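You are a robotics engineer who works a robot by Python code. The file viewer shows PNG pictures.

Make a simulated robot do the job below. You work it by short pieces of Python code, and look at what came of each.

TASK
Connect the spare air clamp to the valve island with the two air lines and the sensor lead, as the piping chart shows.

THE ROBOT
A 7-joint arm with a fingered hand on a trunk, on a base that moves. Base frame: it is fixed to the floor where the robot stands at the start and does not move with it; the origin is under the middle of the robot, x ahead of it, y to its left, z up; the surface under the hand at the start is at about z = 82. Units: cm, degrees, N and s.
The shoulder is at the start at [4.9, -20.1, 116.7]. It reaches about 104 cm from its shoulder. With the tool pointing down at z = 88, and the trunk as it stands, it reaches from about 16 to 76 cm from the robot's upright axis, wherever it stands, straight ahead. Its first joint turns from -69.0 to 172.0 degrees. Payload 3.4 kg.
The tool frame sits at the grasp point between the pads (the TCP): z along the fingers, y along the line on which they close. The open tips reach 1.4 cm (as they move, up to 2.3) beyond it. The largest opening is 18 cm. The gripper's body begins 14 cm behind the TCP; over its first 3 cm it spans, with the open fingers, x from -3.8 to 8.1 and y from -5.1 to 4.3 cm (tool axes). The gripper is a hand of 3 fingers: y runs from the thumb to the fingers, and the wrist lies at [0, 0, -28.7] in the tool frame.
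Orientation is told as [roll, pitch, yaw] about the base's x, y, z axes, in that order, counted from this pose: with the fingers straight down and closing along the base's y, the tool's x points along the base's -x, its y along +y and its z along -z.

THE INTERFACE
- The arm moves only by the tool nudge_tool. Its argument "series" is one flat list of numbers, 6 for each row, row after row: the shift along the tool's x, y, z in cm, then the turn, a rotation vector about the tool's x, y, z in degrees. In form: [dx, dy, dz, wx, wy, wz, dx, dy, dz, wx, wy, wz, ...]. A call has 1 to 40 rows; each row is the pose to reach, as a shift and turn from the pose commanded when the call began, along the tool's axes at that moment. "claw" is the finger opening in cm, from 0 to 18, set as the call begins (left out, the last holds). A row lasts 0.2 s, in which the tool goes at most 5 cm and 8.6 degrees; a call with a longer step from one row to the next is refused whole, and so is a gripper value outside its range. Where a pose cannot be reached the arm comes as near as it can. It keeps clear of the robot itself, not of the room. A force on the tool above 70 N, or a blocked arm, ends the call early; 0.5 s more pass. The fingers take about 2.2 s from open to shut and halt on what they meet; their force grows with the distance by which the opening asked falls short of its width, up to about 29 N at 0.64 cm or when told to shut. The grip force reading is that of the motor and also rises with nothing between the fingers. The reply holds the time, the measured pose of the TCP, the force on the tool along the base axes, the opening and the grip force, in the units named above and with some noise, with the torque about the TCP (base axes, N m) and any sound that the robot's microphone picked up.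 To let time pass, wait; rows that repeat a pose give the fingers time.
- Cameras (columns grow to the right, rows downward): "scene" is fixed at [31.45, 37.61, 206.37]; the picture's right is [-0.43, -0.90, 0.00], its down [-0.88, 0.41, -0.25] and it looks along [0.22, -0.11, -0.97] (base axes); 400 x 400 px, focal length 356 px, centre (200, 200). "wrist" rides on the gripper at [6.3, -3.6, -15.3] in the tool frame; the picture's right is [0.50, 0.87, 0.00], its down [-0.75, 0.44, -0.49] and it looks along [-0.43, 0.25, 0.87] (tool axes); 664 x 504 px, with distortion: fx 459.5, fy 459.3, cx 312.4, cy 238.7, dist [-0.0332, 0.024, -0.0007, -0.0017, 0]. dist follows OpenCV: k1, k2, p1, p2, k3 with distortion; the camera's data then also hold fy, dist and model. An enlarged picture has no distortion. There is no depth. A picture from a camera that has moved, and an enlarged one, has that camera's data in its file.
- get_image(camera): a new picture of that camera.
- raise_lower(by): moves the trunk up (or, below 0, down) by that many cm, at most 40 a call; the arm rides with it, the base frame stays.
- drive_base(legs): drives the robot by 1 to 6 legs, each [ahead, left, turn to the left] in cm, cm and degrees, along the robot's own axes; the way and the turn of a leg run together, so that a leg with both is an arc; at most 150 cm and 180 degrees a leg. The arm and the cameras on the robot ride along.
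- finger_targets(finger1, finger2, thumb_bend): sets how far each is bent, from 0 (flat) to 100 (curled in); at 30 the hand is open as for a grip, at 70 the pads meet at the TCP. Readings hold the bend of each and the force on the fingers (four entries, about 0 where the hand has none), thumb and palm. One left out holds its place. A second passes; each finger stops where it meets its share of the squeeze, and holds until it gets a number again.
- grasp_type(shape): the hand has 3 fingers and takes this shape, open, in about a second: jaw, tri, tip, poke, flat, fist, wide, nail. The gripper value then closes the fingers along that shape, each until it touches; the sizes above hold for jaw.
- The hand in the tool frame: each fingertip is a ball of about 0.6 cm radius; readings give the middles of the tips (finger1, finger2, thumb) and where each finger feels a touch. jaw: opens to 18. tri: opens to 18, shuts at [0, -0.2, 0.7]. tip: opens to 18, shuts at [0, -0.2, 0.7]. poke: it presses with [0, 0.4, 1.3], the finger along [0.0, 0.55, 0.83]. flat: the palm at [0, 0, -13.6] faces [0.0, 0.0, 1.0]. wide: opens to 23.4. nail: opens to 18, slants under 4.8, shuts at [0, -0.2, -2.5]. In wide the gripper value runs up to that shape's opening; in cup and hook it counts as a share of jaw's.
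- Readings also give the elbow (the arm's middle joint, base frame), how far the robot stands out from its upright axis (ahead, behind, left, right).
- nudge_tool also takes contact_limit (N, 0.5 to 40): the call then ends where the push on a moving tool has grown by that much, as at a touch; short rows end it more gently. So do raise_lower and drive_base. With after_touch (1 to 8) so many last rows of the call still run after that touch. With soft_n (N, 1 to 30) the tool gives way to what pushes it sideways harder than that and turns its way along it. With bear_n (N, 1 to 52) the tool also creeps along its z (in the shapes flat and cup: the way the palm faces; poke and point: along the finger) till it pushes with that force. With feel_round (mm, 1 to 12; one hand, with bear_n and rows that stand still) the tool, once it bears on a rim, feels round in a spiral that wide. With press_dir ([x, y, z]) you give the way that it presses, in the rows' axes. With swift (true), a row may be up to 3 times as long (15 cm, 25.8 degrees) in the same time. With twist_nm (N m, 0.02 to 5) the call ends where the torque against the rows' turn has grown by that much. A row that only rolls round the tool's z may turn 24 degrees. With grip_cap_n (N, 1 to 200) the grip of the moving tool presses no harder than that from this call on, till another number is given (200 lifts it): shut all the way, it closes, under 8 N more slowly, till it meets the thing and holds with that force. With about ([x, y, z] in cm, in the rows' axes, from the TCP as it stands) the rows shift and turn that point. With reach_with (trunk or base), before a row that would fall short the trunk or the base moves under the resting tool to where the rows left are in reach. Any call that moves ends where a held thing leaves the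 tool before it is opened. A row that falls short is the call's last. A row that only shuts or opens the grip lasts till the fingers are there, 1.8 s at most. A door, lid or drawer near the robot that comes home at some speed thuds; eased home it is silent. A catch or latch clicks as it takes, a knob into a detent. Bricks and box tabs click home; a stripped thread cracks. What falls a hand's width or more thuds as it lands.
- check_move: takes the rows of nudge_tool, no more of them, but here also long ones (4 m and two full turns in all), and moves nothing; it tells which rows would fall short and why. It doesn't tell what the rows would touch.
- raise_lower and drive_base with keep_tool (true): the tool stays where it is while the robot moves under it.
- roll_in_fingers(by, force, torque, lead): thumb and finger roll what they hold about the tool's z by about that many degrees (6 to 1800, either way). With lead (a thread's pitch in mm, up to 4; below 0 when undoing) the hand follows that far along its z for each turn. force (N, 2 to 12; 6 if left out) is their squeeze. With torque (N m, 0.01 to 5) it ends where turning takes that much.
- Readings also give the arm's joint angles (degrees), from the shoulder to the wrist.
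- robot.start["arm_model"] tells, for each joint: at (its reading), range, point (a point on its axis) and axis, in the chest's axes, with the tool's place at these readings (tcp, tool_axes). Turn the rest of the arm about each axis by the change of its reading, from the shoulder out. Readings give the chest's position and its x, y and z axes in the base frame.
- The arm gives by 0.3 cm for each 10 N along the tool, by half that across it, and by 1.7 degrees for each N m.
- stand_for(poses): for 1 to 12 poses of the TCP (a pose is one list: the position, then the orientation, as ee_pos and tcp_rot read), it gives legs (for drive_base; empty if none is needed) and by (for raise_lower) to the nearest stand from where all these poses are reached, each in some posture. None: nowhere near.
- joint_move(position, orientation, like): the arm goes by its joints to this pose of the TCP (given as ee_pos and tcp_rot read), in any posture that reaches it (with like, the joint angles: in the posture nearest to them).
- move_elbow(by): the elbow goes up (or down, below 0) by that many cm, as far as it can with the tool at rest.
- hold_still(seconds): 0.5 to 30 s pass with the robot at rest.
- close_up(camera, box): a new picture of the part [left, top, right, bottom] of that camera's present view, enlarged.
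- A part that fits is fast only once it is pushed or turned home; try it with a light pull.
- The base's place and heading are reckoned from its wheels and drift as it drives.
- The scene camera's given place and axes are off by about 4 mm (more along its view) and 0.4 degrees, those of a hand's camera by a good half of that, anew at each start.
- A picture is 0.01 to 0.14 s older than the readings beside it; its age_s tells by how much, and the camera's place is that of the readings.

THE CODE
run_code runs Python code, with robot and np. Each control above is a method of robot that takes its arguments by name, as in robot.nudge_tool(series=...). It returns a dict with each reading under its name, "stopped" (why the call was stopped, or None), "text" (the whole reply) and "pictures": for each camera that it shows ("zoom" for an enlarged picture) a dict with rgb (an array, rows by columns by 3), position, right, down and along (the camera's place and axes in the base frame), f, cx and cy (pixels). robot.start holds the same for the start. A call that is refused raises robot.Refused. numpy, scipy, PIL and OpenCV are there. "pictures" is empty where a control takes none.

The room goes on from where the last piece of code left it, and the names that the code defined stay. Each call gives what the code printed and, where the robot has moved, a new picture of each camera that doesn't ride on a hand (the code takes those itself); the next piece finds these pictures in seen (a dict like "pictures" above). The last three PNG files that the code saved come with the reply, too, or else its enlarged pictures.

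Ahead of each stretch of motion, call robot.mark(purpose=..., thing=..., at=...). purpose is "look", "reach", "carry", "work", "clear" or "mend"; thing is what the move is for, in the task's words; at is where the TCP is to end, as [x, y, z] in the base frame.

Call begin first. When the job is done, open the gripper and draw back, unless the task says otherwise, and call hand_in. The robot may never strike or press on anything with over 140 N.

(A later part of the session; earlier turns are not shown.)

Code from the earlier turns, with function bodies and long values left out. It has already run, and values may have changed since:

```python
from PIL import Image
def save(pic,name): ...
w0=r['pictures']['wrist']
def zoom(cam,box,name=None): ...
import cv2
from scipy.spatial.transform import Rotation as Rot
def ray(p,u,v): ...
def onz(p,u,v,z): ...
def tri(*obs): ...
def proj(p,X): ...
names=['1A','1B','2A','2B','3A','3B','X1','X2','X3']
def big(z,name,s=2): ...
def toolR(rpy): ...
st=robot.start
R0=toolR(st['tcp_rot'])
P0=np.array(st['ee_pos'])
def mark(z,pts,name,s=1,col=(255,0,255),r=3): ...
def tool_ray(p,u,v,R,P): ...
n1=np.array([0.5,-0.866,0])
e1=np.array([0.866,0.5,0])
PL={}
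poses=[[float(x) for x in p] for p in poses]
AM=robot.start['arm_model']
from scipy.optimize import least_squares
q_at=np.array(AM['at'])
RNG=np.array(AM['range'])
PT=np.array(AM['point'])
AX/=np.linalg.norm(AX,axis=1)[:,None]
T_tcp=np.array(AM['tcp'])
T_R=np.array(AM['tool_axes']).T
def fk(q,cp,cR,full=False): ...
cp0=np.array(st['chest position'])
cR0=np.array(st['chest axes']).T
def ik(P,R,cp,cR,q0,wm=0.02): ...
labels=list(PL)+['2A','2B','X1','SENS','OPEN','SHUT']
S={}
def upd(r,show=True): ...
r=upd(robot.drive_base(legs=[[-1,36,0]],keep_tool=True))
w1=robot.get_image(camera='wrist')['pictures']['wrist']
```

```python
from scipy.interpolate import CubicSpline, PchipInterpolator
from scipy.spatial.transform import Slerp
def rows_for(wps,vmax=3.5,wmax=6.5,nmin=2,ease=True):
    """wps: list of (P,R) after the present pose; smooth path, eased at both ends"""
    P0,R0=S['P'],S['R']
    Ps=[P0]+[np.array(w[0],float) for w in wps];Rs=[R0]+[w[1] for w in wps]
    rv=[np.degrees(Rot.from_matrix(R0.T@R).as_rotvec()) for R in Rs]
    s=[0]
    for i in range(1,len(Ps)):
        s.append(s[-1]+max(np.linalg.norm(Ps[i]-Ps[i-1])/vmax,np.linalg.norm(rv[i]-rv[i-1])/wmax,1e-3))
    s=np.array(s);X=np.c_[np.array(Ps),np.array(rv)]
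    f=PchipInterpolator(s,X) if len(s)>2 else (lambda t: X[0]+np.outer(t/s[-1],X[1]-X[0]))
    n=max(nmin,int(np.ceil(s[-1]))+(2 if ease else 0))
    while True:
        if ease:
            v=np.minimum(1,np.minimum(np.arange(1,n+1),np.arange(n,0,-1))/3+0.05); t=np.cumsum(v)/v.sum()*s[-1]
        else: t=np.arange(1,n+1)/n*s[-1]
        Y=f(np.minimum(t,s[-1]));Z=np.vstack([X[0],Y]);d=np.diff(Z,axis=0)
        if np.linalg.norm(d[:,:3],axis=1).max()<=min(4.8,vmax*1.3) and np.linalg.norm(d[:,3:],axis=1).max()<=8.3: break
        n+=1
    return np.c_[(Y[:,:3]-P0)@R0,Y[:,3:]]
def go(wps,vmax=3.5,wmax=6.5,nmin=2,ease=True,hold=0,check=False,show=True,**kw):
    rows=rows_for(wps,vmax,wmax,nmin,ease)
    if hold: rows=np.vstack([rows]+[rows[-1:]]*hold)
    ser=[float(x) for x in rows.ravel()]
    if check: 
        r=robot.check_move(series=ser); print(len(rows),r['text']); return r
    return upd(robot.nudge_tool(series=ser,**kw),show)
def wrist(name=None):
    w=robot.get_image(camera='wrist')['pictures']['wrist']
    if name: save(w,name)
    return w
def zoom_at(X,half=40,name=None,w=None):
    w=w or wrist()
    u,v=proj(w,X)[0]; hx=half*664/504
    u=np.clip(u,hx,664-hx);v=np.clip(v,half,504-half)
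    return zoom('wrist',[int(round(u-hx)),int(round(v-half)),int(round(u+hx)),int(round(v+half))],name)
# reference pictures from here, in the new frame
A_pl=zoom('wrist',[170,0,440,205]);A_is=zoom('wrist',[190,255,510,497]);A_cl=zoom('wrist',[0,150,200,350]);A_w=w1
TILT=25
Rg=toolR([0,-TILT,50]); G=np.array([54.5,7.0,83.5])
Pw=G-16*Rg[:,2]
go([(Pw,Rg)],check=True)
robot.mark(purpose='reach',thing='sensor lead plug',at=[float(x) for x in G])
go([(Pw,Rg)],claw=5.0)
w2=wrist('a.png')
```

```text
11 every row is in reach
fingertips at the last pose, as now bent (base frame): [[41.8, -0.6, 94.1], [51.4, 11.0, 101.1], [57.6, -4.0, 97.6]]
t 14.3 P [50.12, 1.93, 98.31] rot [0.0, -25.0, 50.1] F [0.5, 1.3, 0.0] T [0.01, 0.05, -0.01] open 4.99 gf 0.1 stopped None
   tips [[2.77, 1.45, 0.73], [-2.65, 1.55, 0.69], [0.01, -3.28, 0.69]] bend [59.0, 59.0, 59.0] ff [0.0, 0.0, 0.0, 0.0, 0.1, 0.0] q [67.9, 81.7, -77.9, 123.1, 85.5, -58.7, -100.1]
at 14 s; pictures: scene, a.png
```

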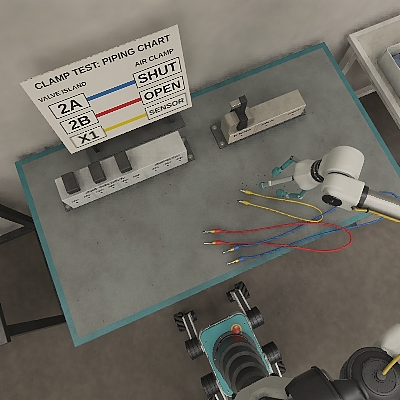

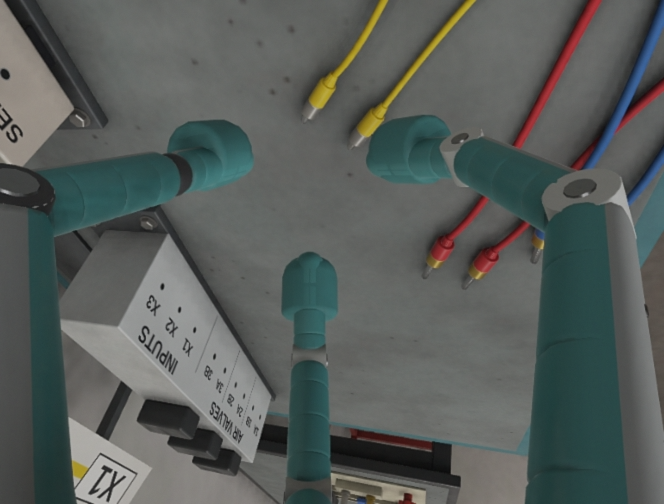

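```python
for nm,uv in [('distal',(461,139)),('mid',(580,189))]:
    o,d=tool_ray(w2,*uv,S['R'],S['P']); t=(0.75-o@n1)/(d@n1); X=o+t*d; print(nm,X@e1,X[2])
B_w=w2
B_y=zoom('wrist',[280,55,410,160],'a.png')
B_is=zoom('wrist',[50,200,330,480],'b.png')
B_r=zoom('wrist',[400,200,570,320],'c.png')
B_cl=zoom('wrist',[0,30,160,160])
```

```text
distal 5.2636943397265545 -1.919869404866521
mid 6.299684998496839 -6.831906797492778
at 14 s; pictures: a.png, b.png, c.png
```

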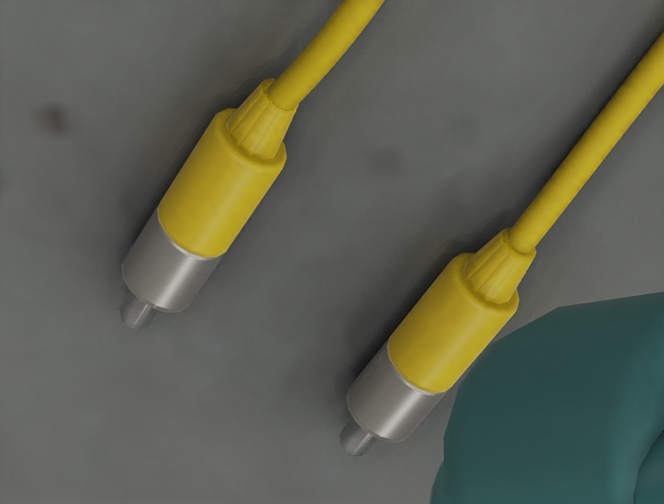

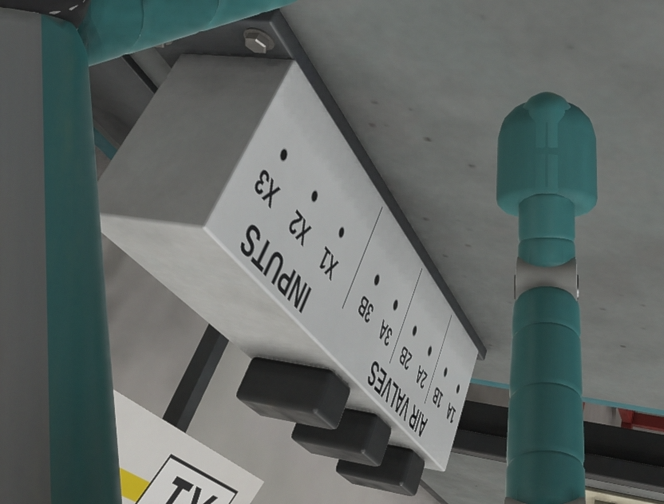

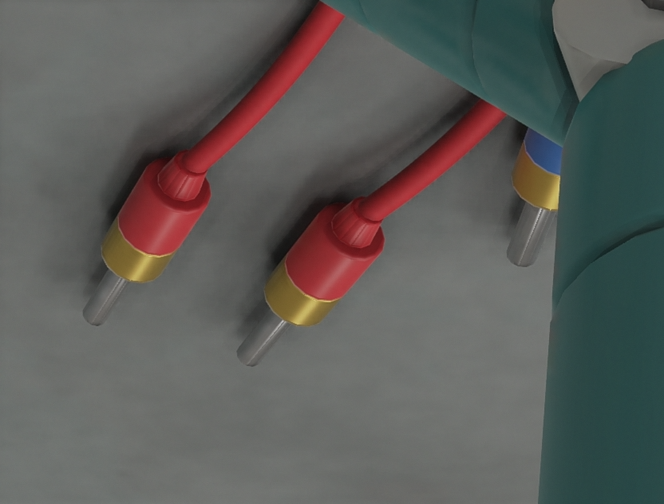

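```python
save(A_pl,'a.png');save(A_is,'b.png');save(A_cl,'c.png')
```

```text
at 14 s; pictures: a.png, b.png, c.png
```

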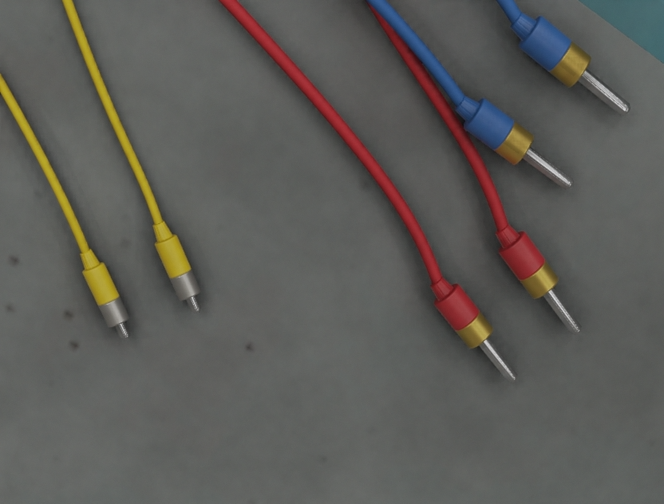

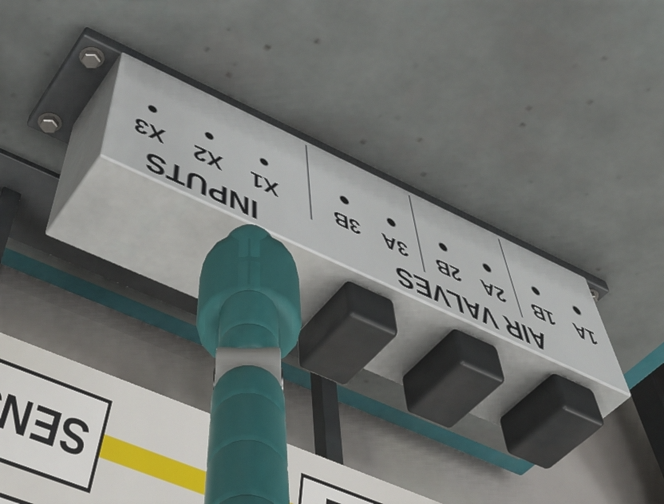

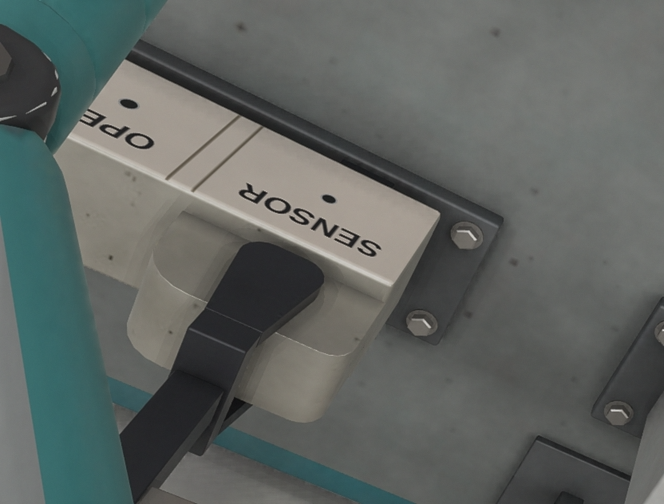

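```python
def blob(z,u,v,r=9):
    g=np.asarray(z['rgb']).astype(float).mean(2)
    for _ in range(3):
        u0,v0=int(round(u)),int(round(v))
        ys,xs=np.mgrid[max(0,v0-r):min(g.shape[0],v0+r+1),max(0,u0-r):min(g.shape[1],u0+r+1)]
        p=g[ys,xs];m=(xs-u)**2+(ys-v)**2<=r*r
        hi=np.percentile(p[m],80);lo=p[m].min()
        wgt=np.clip((hi-p)/(hi-lo)-0.3,0,0.4)*m
        u,v=(wgt*xs).sum()/wgt.sum(),(wgt*ys).sum()/wgt.sum()
    return u,v
WA=[(577,311),(535,290),(487,268),(443,247),(391,222),(344,200),(263,162),(209,135),(152,109)]
WB=[(458,388),(445.5,371),(429.5,350),(414,330),(395,304),(376,279),(341,232),(314,195),(283,154)]
OBS={}
for n,a,b in zip(names,WA,WB):
    OBS[n]=[(A_is,*blob(A_is,*a,8)),(B_is,*blob(B_is,*b,8))]
    print(n,*tri(*OBS[n]))
OBS['SENSOR']=[(A_cl,*blob(A_cl,329,199,12)),(B_w,*blob(B_w,4.5,74,8))]
OBS['OPEN']=[(A_cl,*blob(A_cl,129,104,14))]
print('SENSOR',*tri(*OBS['SENSOR']))
print('spot',*tri((A_pl,*blob(A_pl,14,260)),(B_y,*blob(B_y,52,118,25))))
print('island corner top',*tri((A_is,101,154),(B_is,205,228)))
print('island corner bot',*tri((A_is,121,53),(B_is,294,60)))
print('island corner top left',*tri((A_is,629,396),(B_is,443,471)))
print('y1 tip',*tri((A_pl,125,334),(B_y,133,318)))
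print('y1 relief end',*tri((A_pl,87,252),(B_y,281,97)))
print('y2 tip',*tri((A_pl,196,308),(B_y,353,445)))
print('y2 relief end',*tri((A_pl,160,225),(B_y,520,242)))
print('r1 tip',*tri((A_pl,512,377),(B_r,94,317)))
print('r1 relief end',*tri((A_pl,439,283),(B_r,191,163)))
print('r2 tip',*tri((A_pl,577,329),(B_r,248,357)))
print('r2 relief end',*tri((A_pl,504,229),(B_r,367,210)))
```

```text
1A [75.19 62.93 87.62] [0.19, 0.19]
1B [75.02 58.68 87.64] [0.19, 0.19]
2A [74.84 53.83 87.65] [0.19, 0.19]
2B [74.67 49.59 87.66] [0.18, 0.18]
3A [74.48 44.76 87.68] [0.18, 0.18]
3B [74.31 40.53 87.7 ] [0.18, 0.18]
X1 [74.03 33.6  87.72] [0.17, 0.17]
X2 [73.85 29.08 87.74] [0.17, 0.17]
X3 [73.67 24.58 87.75] [0.16, 0.16]
SENSOR [72.65  0.64 87.9 ] [0.15, 0.15]
spot [54.16  3.29 86.66] [0.58, 0.58]
island corner top [73.57 21.65 94.19] [0.15, 0.15]
island corner bot [73.66 21.65 83.16] [0.12, 0.12]
island corner top left [75.51 65.68 94.1 ] [0.19, 0.19]
y1 tip [55.93  9.12 82.51] [0.22, 0.22]
y1 relief end [53.08  5.78 82.29] [0.17, 0.17]
y2 tip [52.92 11.73 82.47] [0.21, 0.21]
y2 relief end [50.07  8.4  82.19] [0.13, 0.13]
r1 tip [47.95 27.74 82.64] [0.2, 0.2]
r1 relief end [45.68 21.85 82.45] [0.17, 0.17]
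r2 tip [44.19 29.25 82.54] [0.22, 0.22]
r2 relief end [41.85 23.23 82.51] [0.2, 0.2]
at 14 s; pictures: none, as the robot has not moved
```

```python
HE=np.zeros(6)  # camera offset in its own axes: shift (cm), turn (deg)
def corr(p,he=None):
    he=HE if he is None else he
    C=np.c_[p['right'],p['down'],p['along']]
    U,_,Vt=np.linalg.svd(C);C=U@Vt
    C2=C@Rot.from_rotvec(np.radians(he[3:])).as_matrix()
    q=dict(p);q['position']=np.array(p['position'])+C@he[:3];q['right'],q['down'],q['along']=C2.T
    return q
OBS['c1']=[(A_is,101,154),(B_is,205,228)]
OBS['c2']=[(A_is,121,53),(B_is,294,60)]
OBS['bolt']=[(A_is,92,57),(B_is,257,41)]
OBS['y1r']=[(A_pl,87,252),(B_y,281,97)]
OBS['y2r']=[(A_pl,160,225),(B_y,520,242)]
OBS['r1r']=[(A_pl,439,283),(B_r,191,163)]
OBS['r2r']=[(A_pl,504,229),(B_r,367,210)]
WGT={k:0.3 for k in ['c1','c2','bolt','y1r','y2r','r1r','r2r']}
def BA(verbose=True):
    global HE
    keys=[k for k in OBS if len(OBS[k])>=2]
    X0=np.array([tri(*OBS[k])[0] for k in keys])
    def f(x):
        he=x[:6];X=x[6:].reshape(-1,3);res=[he[:3]/0.2,he[3:]/0.22]
        for k,Xk in zip(keys,X):
            for p,u,v in OBS[k]:
                res.append((proj(corr(p,he),Xk)[0]-[u,v])/p['f']/0.0012*WGT.get(k,1))
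        return np.concatenate(res)
    s=least_squares(f,np.r_[HE,X0.ravel()],loss='soft_l1')
    HE=s.x[:6];cov=np.linalg.inv(s.jac.T@s.jac)
    out={k:X for k,X in zip(keys,s.x[6:].reshape(-1,3))}
    if verbose:
        print('HE',HE,'sd',np.sqrt(np.diag(cov))[:6],'rms',np.sqrt(np.mean(s.fun**2)).round(2))
        for k in keys: print(' ',k,out[k],tri(*[(corr(p),u,v) for p,u,v in OBS[k]])[1])
    return out
PTS=BA()
print(S['P'],w2['position'],S['R'].T@(w2['position']-S['P']), S['R'].T@np.c_[w2['right'],w2['down'],w2['along']])
print(R0.T@(w0['position']-P0))
```

```text
HE [ 0.02  0.15  0.05 -0.34  0.02  0.03] sd [0.18 0.26 0.2  0.23 0.13 0.21] rms 0.22
  1A [75.13 62.84 88.33] [0.01, 0.01]
  1B [74.98 58.64 88.32] [0.01, 0.01]
  2A [74.82 53.84 88.29] [0.01, 0.01]
  2B [74.67 49.65 88.26] [0.0, 0.0]
  3A [74.49 44.86 88.24] [0.0, 0.0]
  3B [74.34 40.67 88.22] [0.0, 0.0]
  X1 [74.1  33.8  88.18] [0.0, 0.0]
  X2 [73.94 29.31 88.15] [0.0, 0.0]
  X3 [73.78 24.84 88.12] [0.0, 0.0]
  SENSOR [72.98  0.96 87.95] [0.01, 0.01]
  c1 [73.69 21.9  94.52] [0.01, 0.01]
  c2 [73.79 21.95 83.5 ] [0.05, 0.05]
  bolt [75.24 20.24 83.57] [0.05, 0.05]
  y1r [53.23  6.08 82.55] [0.01, 0.01]
  y2r [50.21  8.67 82.49] [0.05, 0.05]
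  r1r [45.83 22.03 82.88] [0.02, 0.02]
  r2r [42.03 23.38 82.96] [0.0, 0.0]
[50.12  1.93 98.31] [ 45.27  -9.77 109.33] [  6.3   -3.78 -15.1 ] [[ 0.5  -0.75 -0.43]
 [ 0.87  0.44  0.24]
 [ 0.   -0.49  0.87]]
[  6.28  -3.71 -15.24]
at 14 s; pictures: none, as the robot has not moved
```

```python
r=upd(robot.finger_targets(finger1=69.5,finger2=69.5,thumb_bend=59)); print(r['text'])
w3=wrist('a.png')
z=zoom('wrist',[220,80,480,280]); mark(z,np.array(r['fingertips'])@S['R'].T+S['P'],'b.png')
```

```text
t 15.1 P [50.13, 1.92, 98.32] rot [0.0, -25.0, 50.1] F [0.1, 0.1, -0.7] T [-0.04, -0.01, -0.01] open 2.21 gf 0.1 stopped None
   tips [[0.81, 0.54, 0.72], [-0.73, 0.41, 0.58], [0.01, -3.28, 0.69]] bend [69.0, 69.0, 59.0] ff [0.1, 0.0, 0.0, 0.0, 0.0, 0.0] q [67.9, 81.7, -77.9, 123.1, 85.6, -58.7, -100.1]
time_s: 15.1
ee_pos: [50.13, 1.92, 98.32]
tcp_rot: [0.0, -25.0, 50.1]
ft_force: [0.1, 0.1, -0.7]
mean force: [0.0, -0.21, 0.19]
ft_torque: [-0.04, -0.01, -0.01]
opening: 2.21
gripper_force: 0.1
shape: fingers
bend: [69.0, 69.0, 59.0]
finger forces: [0.1, 0.0, 0.0, 0.0, 0.0, 0.0]
fingertips: [[0.81, 0.54, 0.72], [-0.73, 0.41, 0.58], [0.01, -3.28, 0.69]]
joint angles: [67.9, 81.7, -77.9, 123.1, 85.6, -58.7, -100.1]
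elbow: [9.02, -22.37, 129.85]
trunk travel left (down, up): [-43.3, 10.9]
robot x, y, heading: [-1.47, 35.22, -0.4]
stands out: [55.9, 25.5, 25.7, 65.9]
chest position: [-0.58, 34.54, 132.41]
chest axes: [[0.9999, -0.0052, -0.0094], [0.0052, 1.0, 0.0058], [0.0094, -0.0058, 0.9999]]
at 15 s; pictures: scene, a.png, b.png
```

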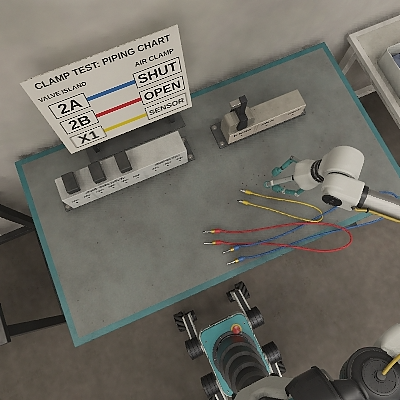

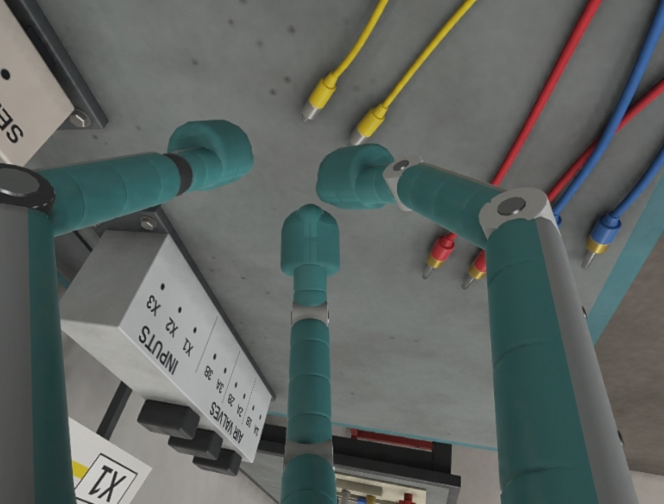

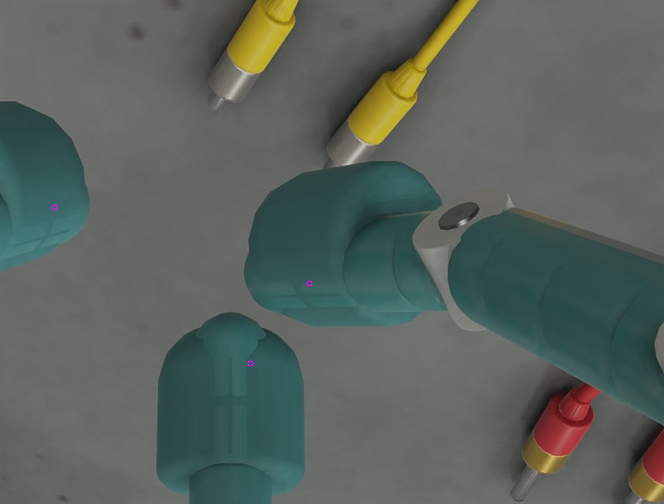

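```python
for nm,uv in [('distal',(401,167)),('mid',(511,206))]:
    o,d=tool_ray(corr(w3),*uv,S['R'],S['P']); t=(0.65-o@n1)/(d@n1); X=o+t*d; print(nm,X@e1,X[2])
def hand_R(head,tilt=TILT,roll=3.0):
    # roll>0 puts the thumb side lower
    return Rot.from_euler('z',head,degrees=True).as_matrix()@Rot.from_euler('x',roll,degrees=True).as_matrix()@toolR([0,-tilt,0])
def grasp_pose(front,head,rp,ztab,back=1.55,gap=0.15,f1=(0.65,0.38,0.7),f2=(-0.62,0.35,0.62),tilt=TILT,roll=3.0):
    R=hand_R(head,tilt,roll);a=np.array([np.cos(np.radians(head)),np.sin(np.radians(head)),0]);l=np.array([-a[1],a[0],0])
    F1=R@np.array(f1);F2=R@np.array(f2)
    P=np.array([front[0],front[1],0.])+a*(-back-F2@a)+l*(rp+0.6+gap-F1@l)
    P[2]=ztab+0.62-F1[2]
    return P,R
hd=49.6
front=np.array([53.23,6.08,82.6])+3.8*np.array([np.cos(np.radians(hd)),np.sin(np.radians(hd)),0])
Pg,Rg=grasp_pose(front,hd,0.58,82.1)
print(Pg,Rg@np.array([0,-3.28,0.69]),Rg@np.array([0.65,0.38,0.7]),Rg@np.array([-.62,.35,.62]))
go([(Pg-4.5*Rg[:,2],Rg)],vmax=2.5)
w4=wrist('a.png')
C_y=zoom_at(front,70,'b.png',w4)
```

```text
distal 3.2618309429636057 -2.0447728851459477
mid 4.972022791308677 -6.531734446874648
[53.47  7.75 83.61] [ 2.66 -1.88 -0.8 ] [-0.52  0.05 -0.89] [ 0.26  0.86 -0.28]
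t 17.1 P [52.32, 6.16, 87.73] rot [3.2, -24.9, 48.3] F [-0.2, 1.2, -0.3] T [-0.01, 0.01, 0.0] open 2.21 gf 0.0 stopped None
   tips [[0.81, 0.54, 0.72], [-0.73, 0.41, 0.58], [0.01, -3.28, 0.69]] bend [69.0, 69.0, 59.0] ff [0.0, 0.0, 0.0, 0.0, 0.0, 0.0] q [62.0, 71.2, -85.1, 114.5, 77.8, -49.5, -96.7]
at 17 s; pictures: scene, a.png, b.png
```

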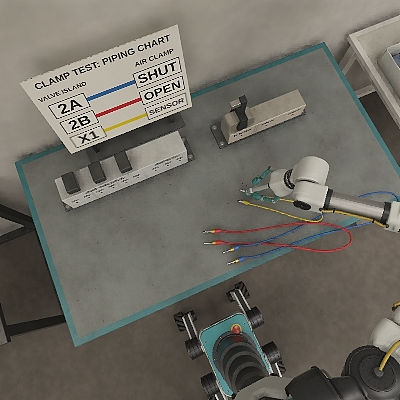

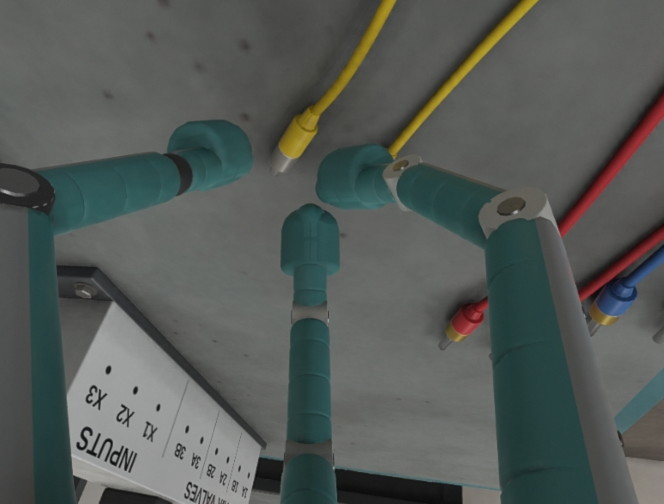

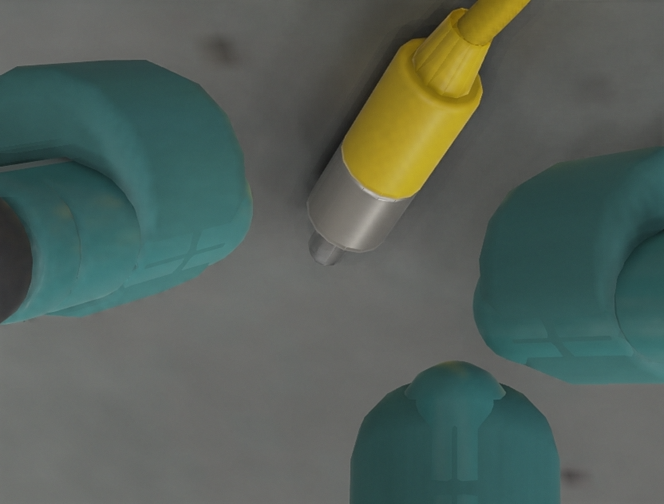

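```python
C_w=w4
C_is=zoom('wrist',[50,260,290,500],'a.png')
def addobs(z,keys,r=9,verbose=True):
    for k in keys:
        u,v=proj(corr(z),PTS[k])[0]
        if not(r<u<z['rgb'].shape[1]-r and r<v<z['rgb'].shape[0]-r): continue
        b=blob(z,u,v,r); 
        if verbose: print(k,np.round([u,v],1),np.round(b,1))
        OBS.setdefault(k,[]).append((z,*b))
addobs(C_is,names,13)
OBS['spot1']=[(B_y,*blob(B_y,52,118,25)),(C_y,*blob(C_y,217,48,28))]; WGT['spot1']=0.5
OBS['y1r'].append((C_y,474,28))
PTS=BA()
```

```text
1A [491.6 452.9] [500.6 451.3]
1B [472.5 438.8] [477.3 436.1]
2A [448.  420.6] [453.  417.9]
2B [424.2 402.7] [429.2 400.1]
3A [393.3 379.7] [398.6 376.8]
3B [362.4 356.7] [367.9 353.7]
X1 [302.  311.5] [307.8 308.3]
X2 [254.  275.7] [260.1 272.3]
X3 [197.2 233.2] [203.6 229.5]
HE [-0.06 -0.06 -0.59 -0.48  0.3   0.27] sd [0.18 0.2  0.54 0.22 0.22 0.34] rms 1.02
  1A [75.24 63.58 88.32] [0.2, 0.18, 0.36]
  1B [75.14 59.38 88.24] [0.09, 0.06, 0.15]
  2A [74.97 54.5  88.19] [0.07, 0.06, 0.13]
  2B [74.81 50.23 88.16] [0.05, 0.06, 0.11]
  3A [74.64 45.36 88.11] [0.03, 0.07, 0.1]
  3B [74.49 41.11 88.07] [0.01, 0.07, 0.08]
  X1 [74.26 34.12 87.99] [0.02, 0.06, 0.05]
  X2 [74.11 29.56 87.95] [0.04, 0.06, 0.03]
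  X3 [73.99 25.01 87.89] [0.06, 0.06, 0.01]
  SENSOR [73.13  0.61 87.74] [0.14, 0.14]
  c1 [73.9  21.95 94.43] [0.1, 0.1]
  c2 [74.02 22.11 83.15] [0.0, 0.0]
  bolt [75.51 20.37 83.2 ] [0.11, 0.11]
  y1r [53.1   6.07 81.78] [0.02, 0.1, 0.11]
  y2r [50.04  8.68 81.98] [0.03, 0.03]
  r1r [45.52 22.23 82.61] [0.03, 0.03]
  r2r [41.65 23.59 82.74] [0.02, 0.02]
  spot1 [57.31  7.12 80.28] [0.01, 0.01]
at 17 s; pictures: a.png
```

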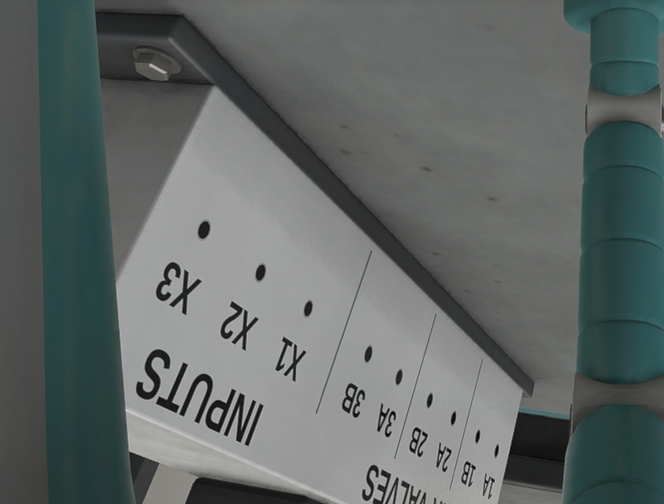

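```python
for i in range(4):
    r=robot.get_image(camera='wrist'); w=r['pictures']['wrist']
    print([k for k in r.keys()] if i==0 else '', r.get('ee_pos'),r.get('tcp_rot'),w['position'],np.round(w['along'],4).tolist())
C=np.c_[w['right'],w['down'],w['along']]
np.set_printoptions(precision=4)
print(S['R'].T@(w['position']-S['P']),'\n',S['R'].T@C)
print(R0.T@np.c_[w0['right'],w0['down'],w0['along']])
np.set_printoptions(precision=2)
r=S['r'];print(fk(np.array(r['joint angles']),np.array(r['chest position']),np.array(r['chest axes']).T)[0],S['P'],r['chest axes'],r['chest position'])
```

```text
['stopped', 'text', 'taken', 'pictures'] None None [47.6  -5.87 98.59] [0.2776, 0.7524, -0.5973]
 None None [47.6  -5.87 98.59] [0.2776, 0.7524, -0.5973]
 None None [47.6  -5.87 98.59] [0.2776, 0.7524, -0.5973]
 None None [47.6  -5.87 98.59] [0.2776, 0.7524, -0.5973]
[  6.4227  -3.6368 -15.181 ] 
 [[ 0.4995 -0.7547 -0.4256]
 [ 0.8663  0.4353  0.245 ]
 [ 0.0002 -0.4911  0.8711]]
[[ 0.4978 -0.7541 -0.4283]
 [ 0.8674  0.4331  0.2453]
 [ 0.0005 -0.4937  0.8696]]
[52.02  6.37 87.98] [52.32  6.16 87.73] [[0.9999, -0.0052, -0.0095], [0.0052, 1.0, 0.0055], [0.0094, -0.0056, 0.9999]] [-0.54, 34.6, 132.56]
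at 17 s; pictures: none, as the robot has not moved
```

```python
from scipy.ndimage import map_coordinates, gaussian_filter
DIM={'y':dict(R=0.58,L=3.0,Lc=1.2,rp=0.235,Lp=0.9),'a':dict(R=0.75,L=3.0,Lc=1.1,rp=0.28,Lp=2.6)}
def axis_of(h,p): 
    h,p=np.radians([h,p]); return np.array([np.cos(h)*np.cos(p),np.sin(h)*np.cos(p),np.sin(p)])
def plug_pts(cam,F,a,D,parts=None):
    """returns dict of name -> 3D polyline of visible edges"""
    o=np.array(cam['position']);v=o-F;s0=v@a;vp=v-s0*a;dist=np.linalg.norm(vp);e1=vp/dist;e2=np.cross(a,e1)
    out={}
    def ring(s,r,ph): return F+s*a+r*(np.outer(np.cos(ph),e1)+np.outer(np.sin(ph),e2))
    R,L,Lc,rp,Lp=[D[k] for k in('R','L','Lc','rp','Lp')]
    ph=np.arccos(R/dist)
    for sg,n in((1,'p'),(-1,'m')):
        out['side'+n]=np.array([ring(s,R,[sg*ph])[0] for s in np.linspace(-L+0.25,-0.12,16)])
        hid=0.12+max(0,-s0/dist)*np.sqrt(R*R-rp*rp)
        out['pin'+n]=np.array([ring(s,rp,[sg*np.arccos(rp/dist)])[0] for s in np.linspace(min(hid,Lp-rp-0.08),Lp-rp,4 if Lp<1.5 else 12)])
    arc=np.radians(np.linspace(-70,70,13))
    out['band']=ring(-Lc,R,arc)
    if s0<0:
        out['front']=ring(-0.02,R-0.01,arc)
        out['rear']=np.vstack([ring(-L+0.06,R-0.03,np.radians(np.linspace(100,135,4)))]); out['rear2']=ring(-L+0.06,R-0.03,np.radians(np.linspace(-100,-135,4)))
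    else:
        out['rear']=ring(-L+0.06,R-0.03,arc)
    c=F+(Lp-rp)*a;w=(c-o)/np.linalg.norm(c-o);f1=a-(a@w)*w;f1/=np.linalg.norm(f1);f2=np.cross(w,f1)
    t=np.radians(np.linspace(-60,60,7));out['tip']=c+rp*(np.outer(np.cos(t),f1)+np.outer(np.sin(t),f2))
    if parts: out={k:v for k,v in out.items() if k in parts}
    return out
def teal(z):
    im=np.asarray(z['rgb']).astype(float);r,g,b=im[...,0],im[...,1],im[...,2]
    m=(g>r*1.35)&(b>r*1.3)&(g>b*0.88)
    return cv2.dilate(cv2.morphologyEx(m.astype(np.uint8),cv2.MORPH_OPEN,np.ones((5,5),np.uint8)),np.ones((7,7),np.uint8))>0
def find_edges(z,pts,rad):
    im=np.stack([gaussian_filter(np.asarray(z['rgb'])[...,c].astype(float),0.8) for c in range(3)],-1);tm=teal(z);H,Wd=tm.shape
    res={}
    for k,X in pts.items():
        uv=proj(z,X);tg=np.gradient(uv,axis=0);tg/=np.linalg.norm(tg,axis=1)[:,None]+1e-9;n=np.c_[-tg[:,1],tg[:,0]]
        ds=np.arange(-rad-1,rad+1.01,0.25);L=[]
        for i in range(len(uv)):
            q=uv[i]+ds[:,None]*n[i]
            if q[:,0].min()<2 or q[:,1].min()<2 or q[:,0].max()>Wd-3 or q[:,1].max()>H-3 or tm[int(uv[i,1]),int(uv[i,0])]: continue
            pr=sum(np.stack([map_coordinates(im[...,c],[q[:,1]+j*tg[i,1],q[:,0]+j*tg[i,0]],order=1) for c in range(3)],-1) for j in(-2,-1,0,1,2))/5
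            g=np.linalg.norm(pr[8:]-pr[:-8],axis=1);dd=ds[4:-4]
            j=np.argmax(g*np.exp(-0.5*(dd/(rad*0.8))**2))
            e=uv[i]+dd[j]*n[i]
            if g[j]>5 and not tm[int(e[1]),int(e[0])]: L.append((i,e,n[i],min(1,g[j]/20)))
        res[k]=L
    return res
def fit_plug(zs,F,h,p,D,free=('x','y','z','h','p'),prior=None,rads=(10,6,4,3,2.5),parts=None):
    if isinstance(zs,dict): zs=[zs]
    base=dict(x=F[0],y=F[1],z=F[2],h=h,p=p,**D)
    def un(x):
        b=dict(base);b.update(zip(free,x));return np.array([b['x'],b['y'],b['z']]),b['h'],b['p'],{k:b[k] for k in D}
    x=np.array([base[k] for k in free],float)
    for rad in rads:
        F_,h_,p_,D_=un(x);E=[find_edges(z,plug_pts(z,F_,axis_of(h_,p_),D_,parts),rad) for z in zs]
        def f(x):
            F_,h_,p_,D_=un(x);res=[]
            for z,Ez in zip(zs,E):
                pts=plug_pts(z,F_,axis_of(h_,p_),D_,parts)
                for k,L in Ez.items():
                    if not L or k not in pts: continue
                    uv=proj(z,pts[k]);res+=[w*(uv[i]-e)@n for i,e,n,w in L]
            if prior: res+=list(prior(F_,h_,p_,D_))
            return np.array(res)
        s=least_squares(f,x,loss='cauchy',f_scale=max(0.8,rad/4));x=s.x
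    try: sd=np.sqrt(np.diag(np.linalg.inv(s.jac.T@s.jac)))
    except: sd=None
    return (*un(x),dict(n=len(s.fun),med=round(float(np.median(abs(s.fun))),2),sd=sd))
def overlay(z,F,h,p,D,name,crop=None,s=2,extra=None):
    im=cv2.resize(np.asarray(z['rgb']).astype(np.uint8),None,fx=s,fy=s,interpolation=cv2.INTER_CUBIC)
    for k,X in plug_pts(z,F,axis_of(h,p),D).items():
        for u,v in proj(z,X): cv2.circle(im,(int(round((u+.5)*s-.5)),int(round((v+.5)*s-.5))),1,(255,0,255),-1)
    if extra is not None:
        for u,v in proj(z,extra): cv2.drawMarker(im,(int(round((u+.5)*s-.5)),int(round((v+.5)*s-.5))),(0,255,0),cv2.MARKER_CROSS,10,1)
    if crop: im=im[crop[1]*s:crop[3]*s,crop[0]*s:crop[2]*s]
    Image.fromarray(im).save(name)
a=axis_of(49.6,0)
for nm,z,uv in [('a.png',B_y,(156,280)),('b.png',C_y,(344,216))]:
    F=onz(z,*uv,82.6)
    F,h,p,D,info=fit_plug(z,F,49.6,0,DIM['y'],free=('x','y','h','R','L','Lc','rp','Lp'),rads=(14,10,6,4,3,2.5))
    print(F,round(h,1),{k:round(v,3) for k,v in D.items()},info);overlay(z,F,h,p,D,nm,crop=(60,20,420,380) if z is B_y else (250,0,560,300))
F=onz(A_pl,118,322,82.6);F,h,p,D,info=fit_plug(A_pl,F,49.6,0,DIM['y'],free=('x','y','h','R','L','Lc','rp','Lp'),rads=(5,4,3,2.5));print(F,round(h,1),{k:round(v,3) for k,v in D.items()},info);overlay(A_pl,F,h,p,D,'c.png',crop=(50,220,220,360),s=5)
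```

```text
code20:15: RuntimeWarning: invalid value encountered in sqrt
  hid=0.12+max(0,-s0/dist)*np.sqrt(R*R-rp*rp)
[55.63  8.49 82.6 ] 49.7 {'R': np.float64(0.592), 'L': np.float64(3.029), 'Lc': np.float64(1.224), 'rp': np.float64(0.094), 'Lp': np.float64(0.933)} {'n': 81, 'med': 0.04, 'sd': array([0.01, 0.01, 0.12, 0.  , 0.01, 0.01, 0.01, 0.02])}
[55.31  8.35 82.6 ] 49.8 {'R': np.float64(0.59), 'L': np.float64(3.008), 'Lc': np.float64(1.219), 'rp': np.float64(0.268), 'Lp': np.float64(0.89)} {'n': 79, 'med': 0.04, 'sd': array([0.01, 0.01, 0.14, 0.  , 0.01, 0.01, 0.01, 0.02])}
[55.21  8.59 82.6 ] 50.8 {'R': np.float64(0.577), 'L': np.float64(2.995), 'Lc': np.float64(1.184), 'rp': np.float64(0.082), 'Lp': np.float64(0.839)} {'n': 81, 'med': 0.24, 'sd': array([0.02, 0.02, 0.46, 0.01, 0.03, 0.02, 0.02, 0.03])}
at 17 s; pictures: a.png, b.png, c.png
```

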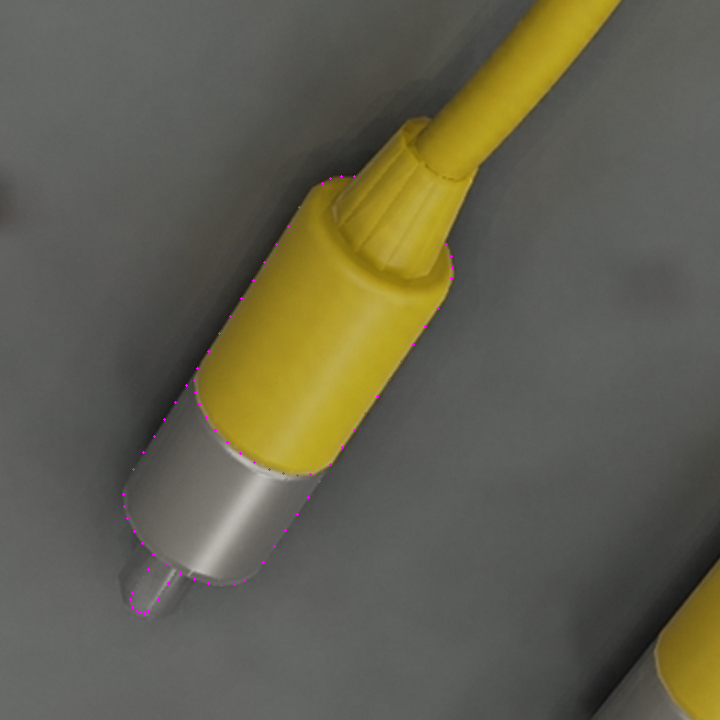

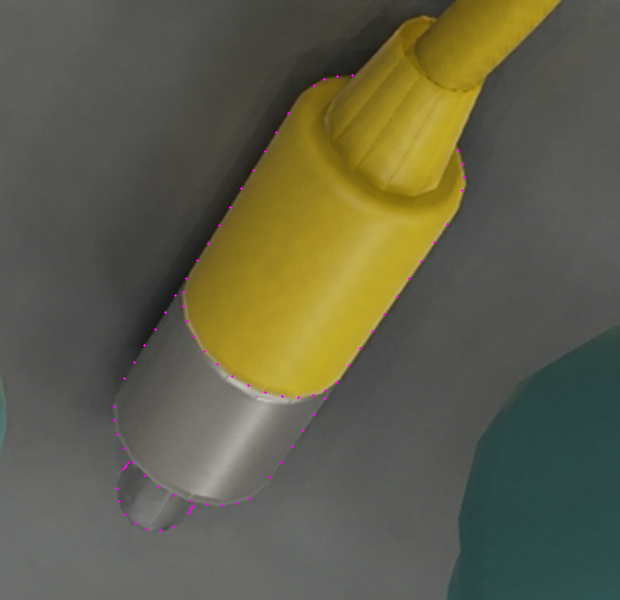

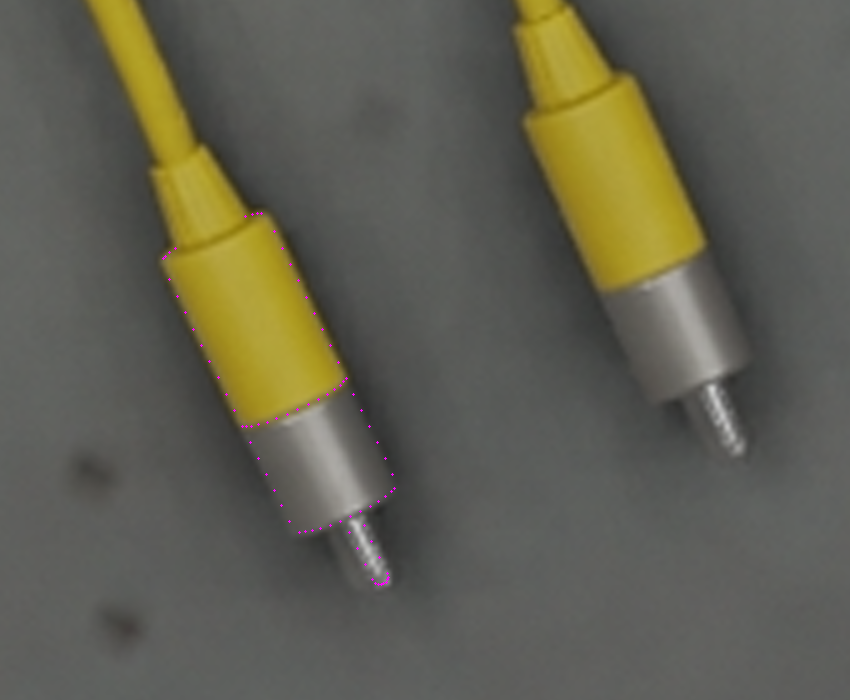

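```python
DIM['y']=dict(R=0.59,L=3.01,Lc=1.22,rp=0.265,Lp=0.9)
F,h,p,D,info=fit_plug(C_y,np.array([55.31,8.35,82.6]),49.8,0,DIM['y'],rads=(4,3,2.5));print(F,h,p,info)
Y1=(F,h,p)
tipsW=np.array(S['r']['fingertips'])@S['R'].T+S['P']
im=cv2.resize(np.asarray(C_y['rgb']).astype(np.uint8),None,fx=1.5,fy=1.5)
for X in tipsW:
    u,v=proj(C_y,X)[0];d=(X-C_y['position'])@C_y['along'];print(u,v,d,C_y['f']/d)
    cv2.circle(im,(int(u*1.5),int(v*1.5)),int(0.6*C_y['f']/d*1.5),(255,0,255),1)
Image.fromarray(im).save('a.png')
```

```text
[55.32  8.35 82.6 ] 49.81555273248492 -0.04866749837841212 {'n': 80, 'med': 0.09, 'sd': array([0.02, 0.04, 0.04, 0.14, 0.36])}
540.8700701709553 321.029144727943 17.263101505672413 95.56799509392323
456.76642737678355 434.82458247423796 17.764672324599022 92.86971185590042
176.09599119656986 211.2321758553805 16.641488574925646 99.13776598601974
at 17 s; pictures: a.png
```

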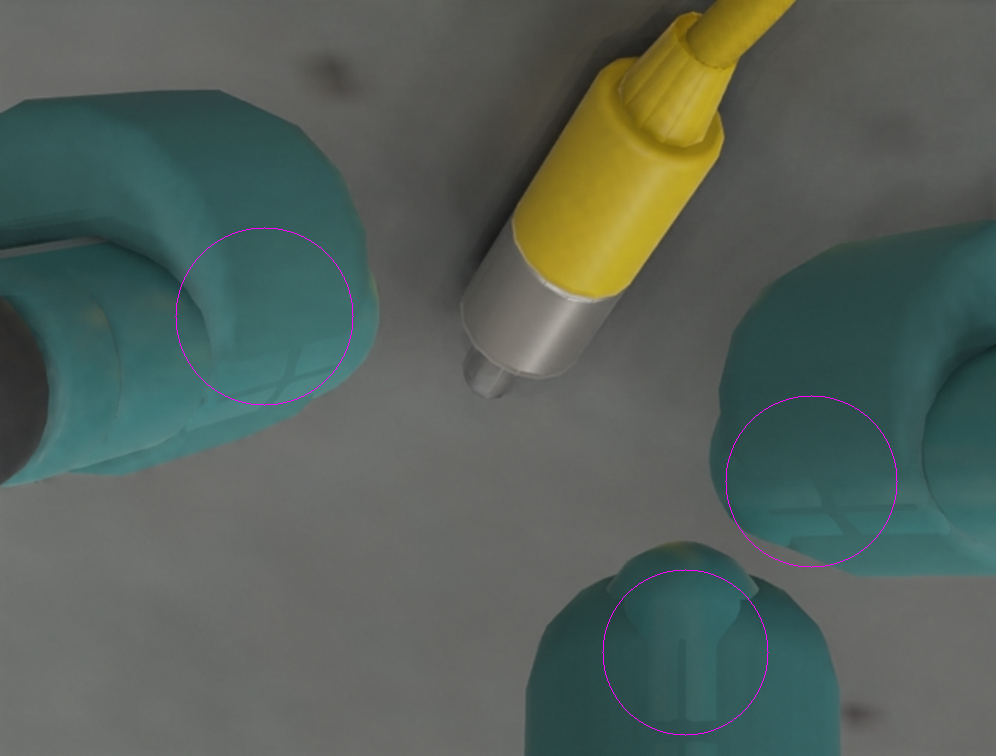

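```python
def line_rows(Pa,Pb,step):
    n=max(1,int(np.ceil(np.linalg.norm(Pb-Pa)/step))); return [Pa+(Pb-Pa)*(i+1)/n for i in range(n)]
def send(poses,show=True,**kw):
    P0,R0=S['P'],S['R'];rows=[np.r_[(np.array(P)-P0)@R0,np.degrees(Rot.from_matrix(R0.T@R).as_rotvec())] for P,R in poses]
    assert len(rows)<=40,len(rows)
    return upd(robot.nudge_tool(series=[float(x) for x in np.ravel(rows)],**kw),show)
def slerpR(Ra,Rb,t): return Ra@Rot.from_rotvec(Rot.from_matrix(Ra.T@Rb).as_rotvec()*min(1,t)).as_matrix()
def descend(Pg,Rg,above=0.7,below=0.5,limit=2.5,fine=0.1):
    Pa=Pg+[0,0,above];L=line_rows(S['P'],Pa,0.5)
    poses=[(P,slerpR(S['R'],Rg,(i+1)/len(L)*1.3)) for i,P in enumerate(L)]+[(P,Rg) for P in line_rows(Pa,Pg-[0,0,below],fine)]
    return send(poses,contact_limit=limit)
Pg,Rg=grasp_pose(Y1[0],Y1[1],0.59,82.0,back=1.6,gap=0.1);print(Pg)
robot.mark(purpose='reach',thing='sensor lead plug',at=[float(x) for x in Pg])
r=descend(Pg,Rg)
print(np.array(r['fingertips'])@S['R'].T+S['P']); print(r['text'])
w5=wrist('a.png');D_y=zoom_at(Y1[0],70,'b.png',w5)
```

```text
[53.09  7.05 83.51]
t 20.8 P [53.21, 7.07, 83.67] rot [3.2, -24.9, 48.3] F [-0.3, 0.3, 2.1] T [0.04, -0.01, 0.0] open 2.02 gf 1.8 stopped stopped in row 16: the force on the tool changed by as much as was asked; the commanded pose now lies on the row's line, as far along as the tool got
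   tips [[0.71, 0.39, 0.8], [-0.73, 0.41, 0.58], [0.01, -3.09, 0.7]] bend [69.0, 69.0, 59.0] ff [3.4, 0.1, 0.1, 0.0, 0.0, 0.0] q [58.8, 67.2, -86.1, 109.8, 75.0, -46.4, -96.7]
[[52.68  7.12 82.67]
 [53.48  8.03 83.47]
 [55.72  5.31 82.88]]
time_s: 20.8
ee_pos: [53.21, 7.07, 83.67]
tcp_rot: [3.2, -24.9, 48.3]
ft_force: [-0.3, 0.3, 2.1]
ft_torque: [0.04, -0.01, 0.0]
opening: 2.02
gripper_force: 1.8
shape: fingers
bend: [69.0, 69.0, 59.0]
finger forces: [3.4, 0.1, 0.1, 0.0, 0.0, 0.0]
fingertips: [[0.71, 0.39, 0.8], [-0.73, 0.41, 0.58], [0.01, -3.09, 0.7]]
touch: [[0.82, 0.03, 1.48], -, -]
joint angles: [58.8, 67.2, -86.1, 109.8, 75.0, -46.4, -96.7]
elbow: [16.36, -18.9, 123.1]
joints allow a turn about the tool's z of: [270.0, -70.0]
trunk travel left (down, up): [-43.2, 11.1]
robot x, y, heading: [-1.47, 35.22, -0.4]
stands out: [59.2, 25.5, 25.7, 62.4]
chest position: [-0.58, 34.64, 132.57]
chest axes: [[0.9999, -0.0052, -0.0091], [0.0052, 1.0, 0.0053], [0.0091, -0.0053, 0.9999]]
stopped in row 16: the force on the tool changed by as much as was asked; the commanded pose now lies on the row's line, as far along as the tool got
at 21 s; pictures: scene, a.png, b.png
```

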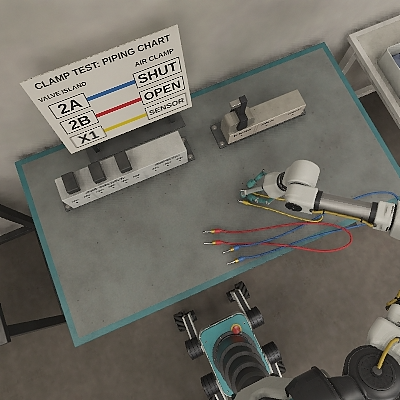

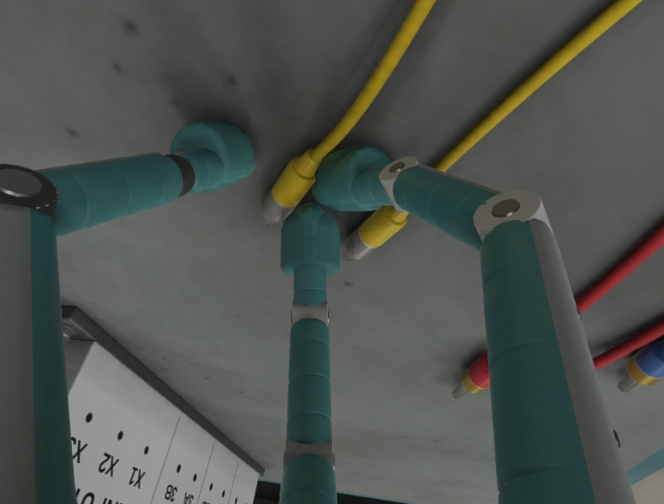

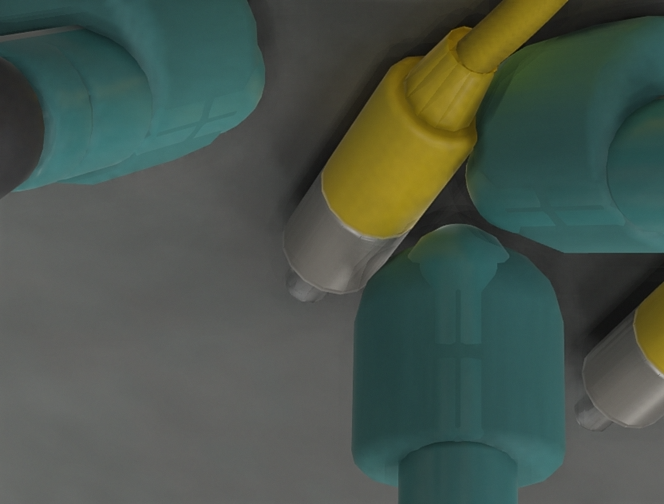

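```python
def rel_tips(F,h,p):
    a=axis_of(h,p);l=np.cross([0,0,1],a);l/=np.linalg.norm(l);u=np.cross(a,l)
    T=np.array(S['r']['fingertips'])@S['R'].T+S['P']-F
    return np.c_[T@a,T@l,T@u]
F,h,p,D,info=fit_plug(D_y,Y1[0],Y1[1],0,DIM['y'],rads=(20,14,10,6,4,3,2.5));print(F,h,p,info)
print(rel_tips(F,h,p)); overlay(D_y,F,h,p,D,'a.png',crop=(230,0,560,330))
```

```text
[55.35  8.33 82.58] 50.45994549919253 -0.08052724372083128 {'n': 75, 'med': 0.24, 'sd': array([0.02, 0.04, 0.03, 0.15, 0.31])}
[[-2.63  1.29  0.09]
 [-1.42  1.25  0.89]
 [-2.09 -2.21  0.3 ]]
at 21 s; pictures: a.png
```

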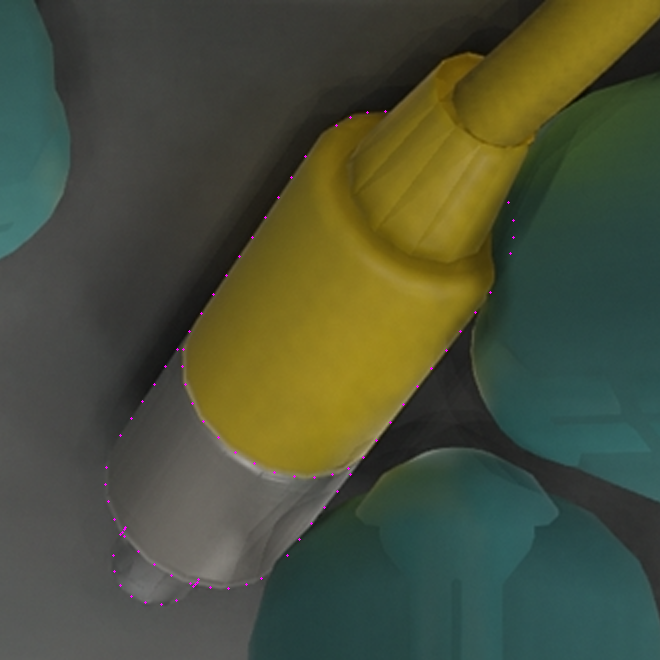

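```python
r=upd(robot.finger_targets(finger1=71,finger2=71,thumb_bend=75)); print(r['text'])
w5=wrist('b.png');D_y=zoom_at(Y1[0],60,None,w5)
F,h,p,D,info=fit_plug(D_y,Y1[0],Y1[1],0,DIM['y'],rads=(25,20,14,10,6,4,3,2.5));print(F,h,p,info)
print(rel_tips(F,h,p)); overlay(D_y,F,h,p,D,'a.png',s=1)
```

```text
t 21.9 P [53.01, 7.1, 83.59] rot [3.2, -24.9, 48.3] F [-0.2, 0.1, 1.5] T [-0.02, 0.05, 0.0] open 0.28 gf 12.3 stopped None
   tips [[0.25, 0.42, 0.66], [-0.73, 0.41, 0.58], [0.03, -1.38, 0.68]] bend [71.0, 69.0, 67.0] ff [13.1, 0.1, 0.0, 0.0, 12.0, 0.0] q [58.7, 67.3, -86.1, 110.0, 74.8, -46.3, -96.6]
time_s: 21.9
ee_pos: [53.01, 7.1, 83.59]
tcp_rot: [3.2, -24.9, 48.3]
ft_force: [-0.2, 0.1, 1.5]
mean force: [-0.07, -0.1, 1.51]
ft_torque: [-0.02, 0.05, 0.0]
opening: 0.28
gripper_force: 12.3
shape: fingers
bend: [71.0, 69.0, 67.0]
finger forces: [13.1, 0.1, 0.0, 0.0, 12.0, 0.0]
fingertips: [[0.25, 0.42, 0.66], [-0.73, 0.41, 0.58], [0.03, -1.38, 0.68]]
touch: [[0.13, 0.25, 0.76], -, [0.05, -0.95, 0.81]]
joint angles: [58.7, 67.3, -86.1, 110.0, 74.8, -46.3, -96.6]
elbow: [16.3, -19.02, 123.87]
trunk travel left (down, up): [-43.2, 11.1]
robot x, y, heading: [-1.47, 35.22, -0.4]
stands out: [58.5, 25.5, 25.7, 62.4]
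chest position: [-0.57, 34.63, 132.57]
chest axes: [[0.9999, -0.0052, -0.0093], [0.0052, 1.0, 0.0053], [0.0092, -0.0054, 0.9999]]
code20:12: RuntimeWarning: invalid value encountered in arccos
  ph=np.arccos(R/dist)
[53.88  5.71 84.99] 58.25572721797388 -10.43716116963442 {'n': 34, 'med': 0.48, 'sd': array([0.07, 0.14, 0.11, 0.33, 0.59])}
[[ 1.21  1.91 -1.89]
 [ 1.95  1.75 -1.26]
 [ 1.15  0.1  -1.92]]
at 22 s; pictures: scene, b.png, a.png
```

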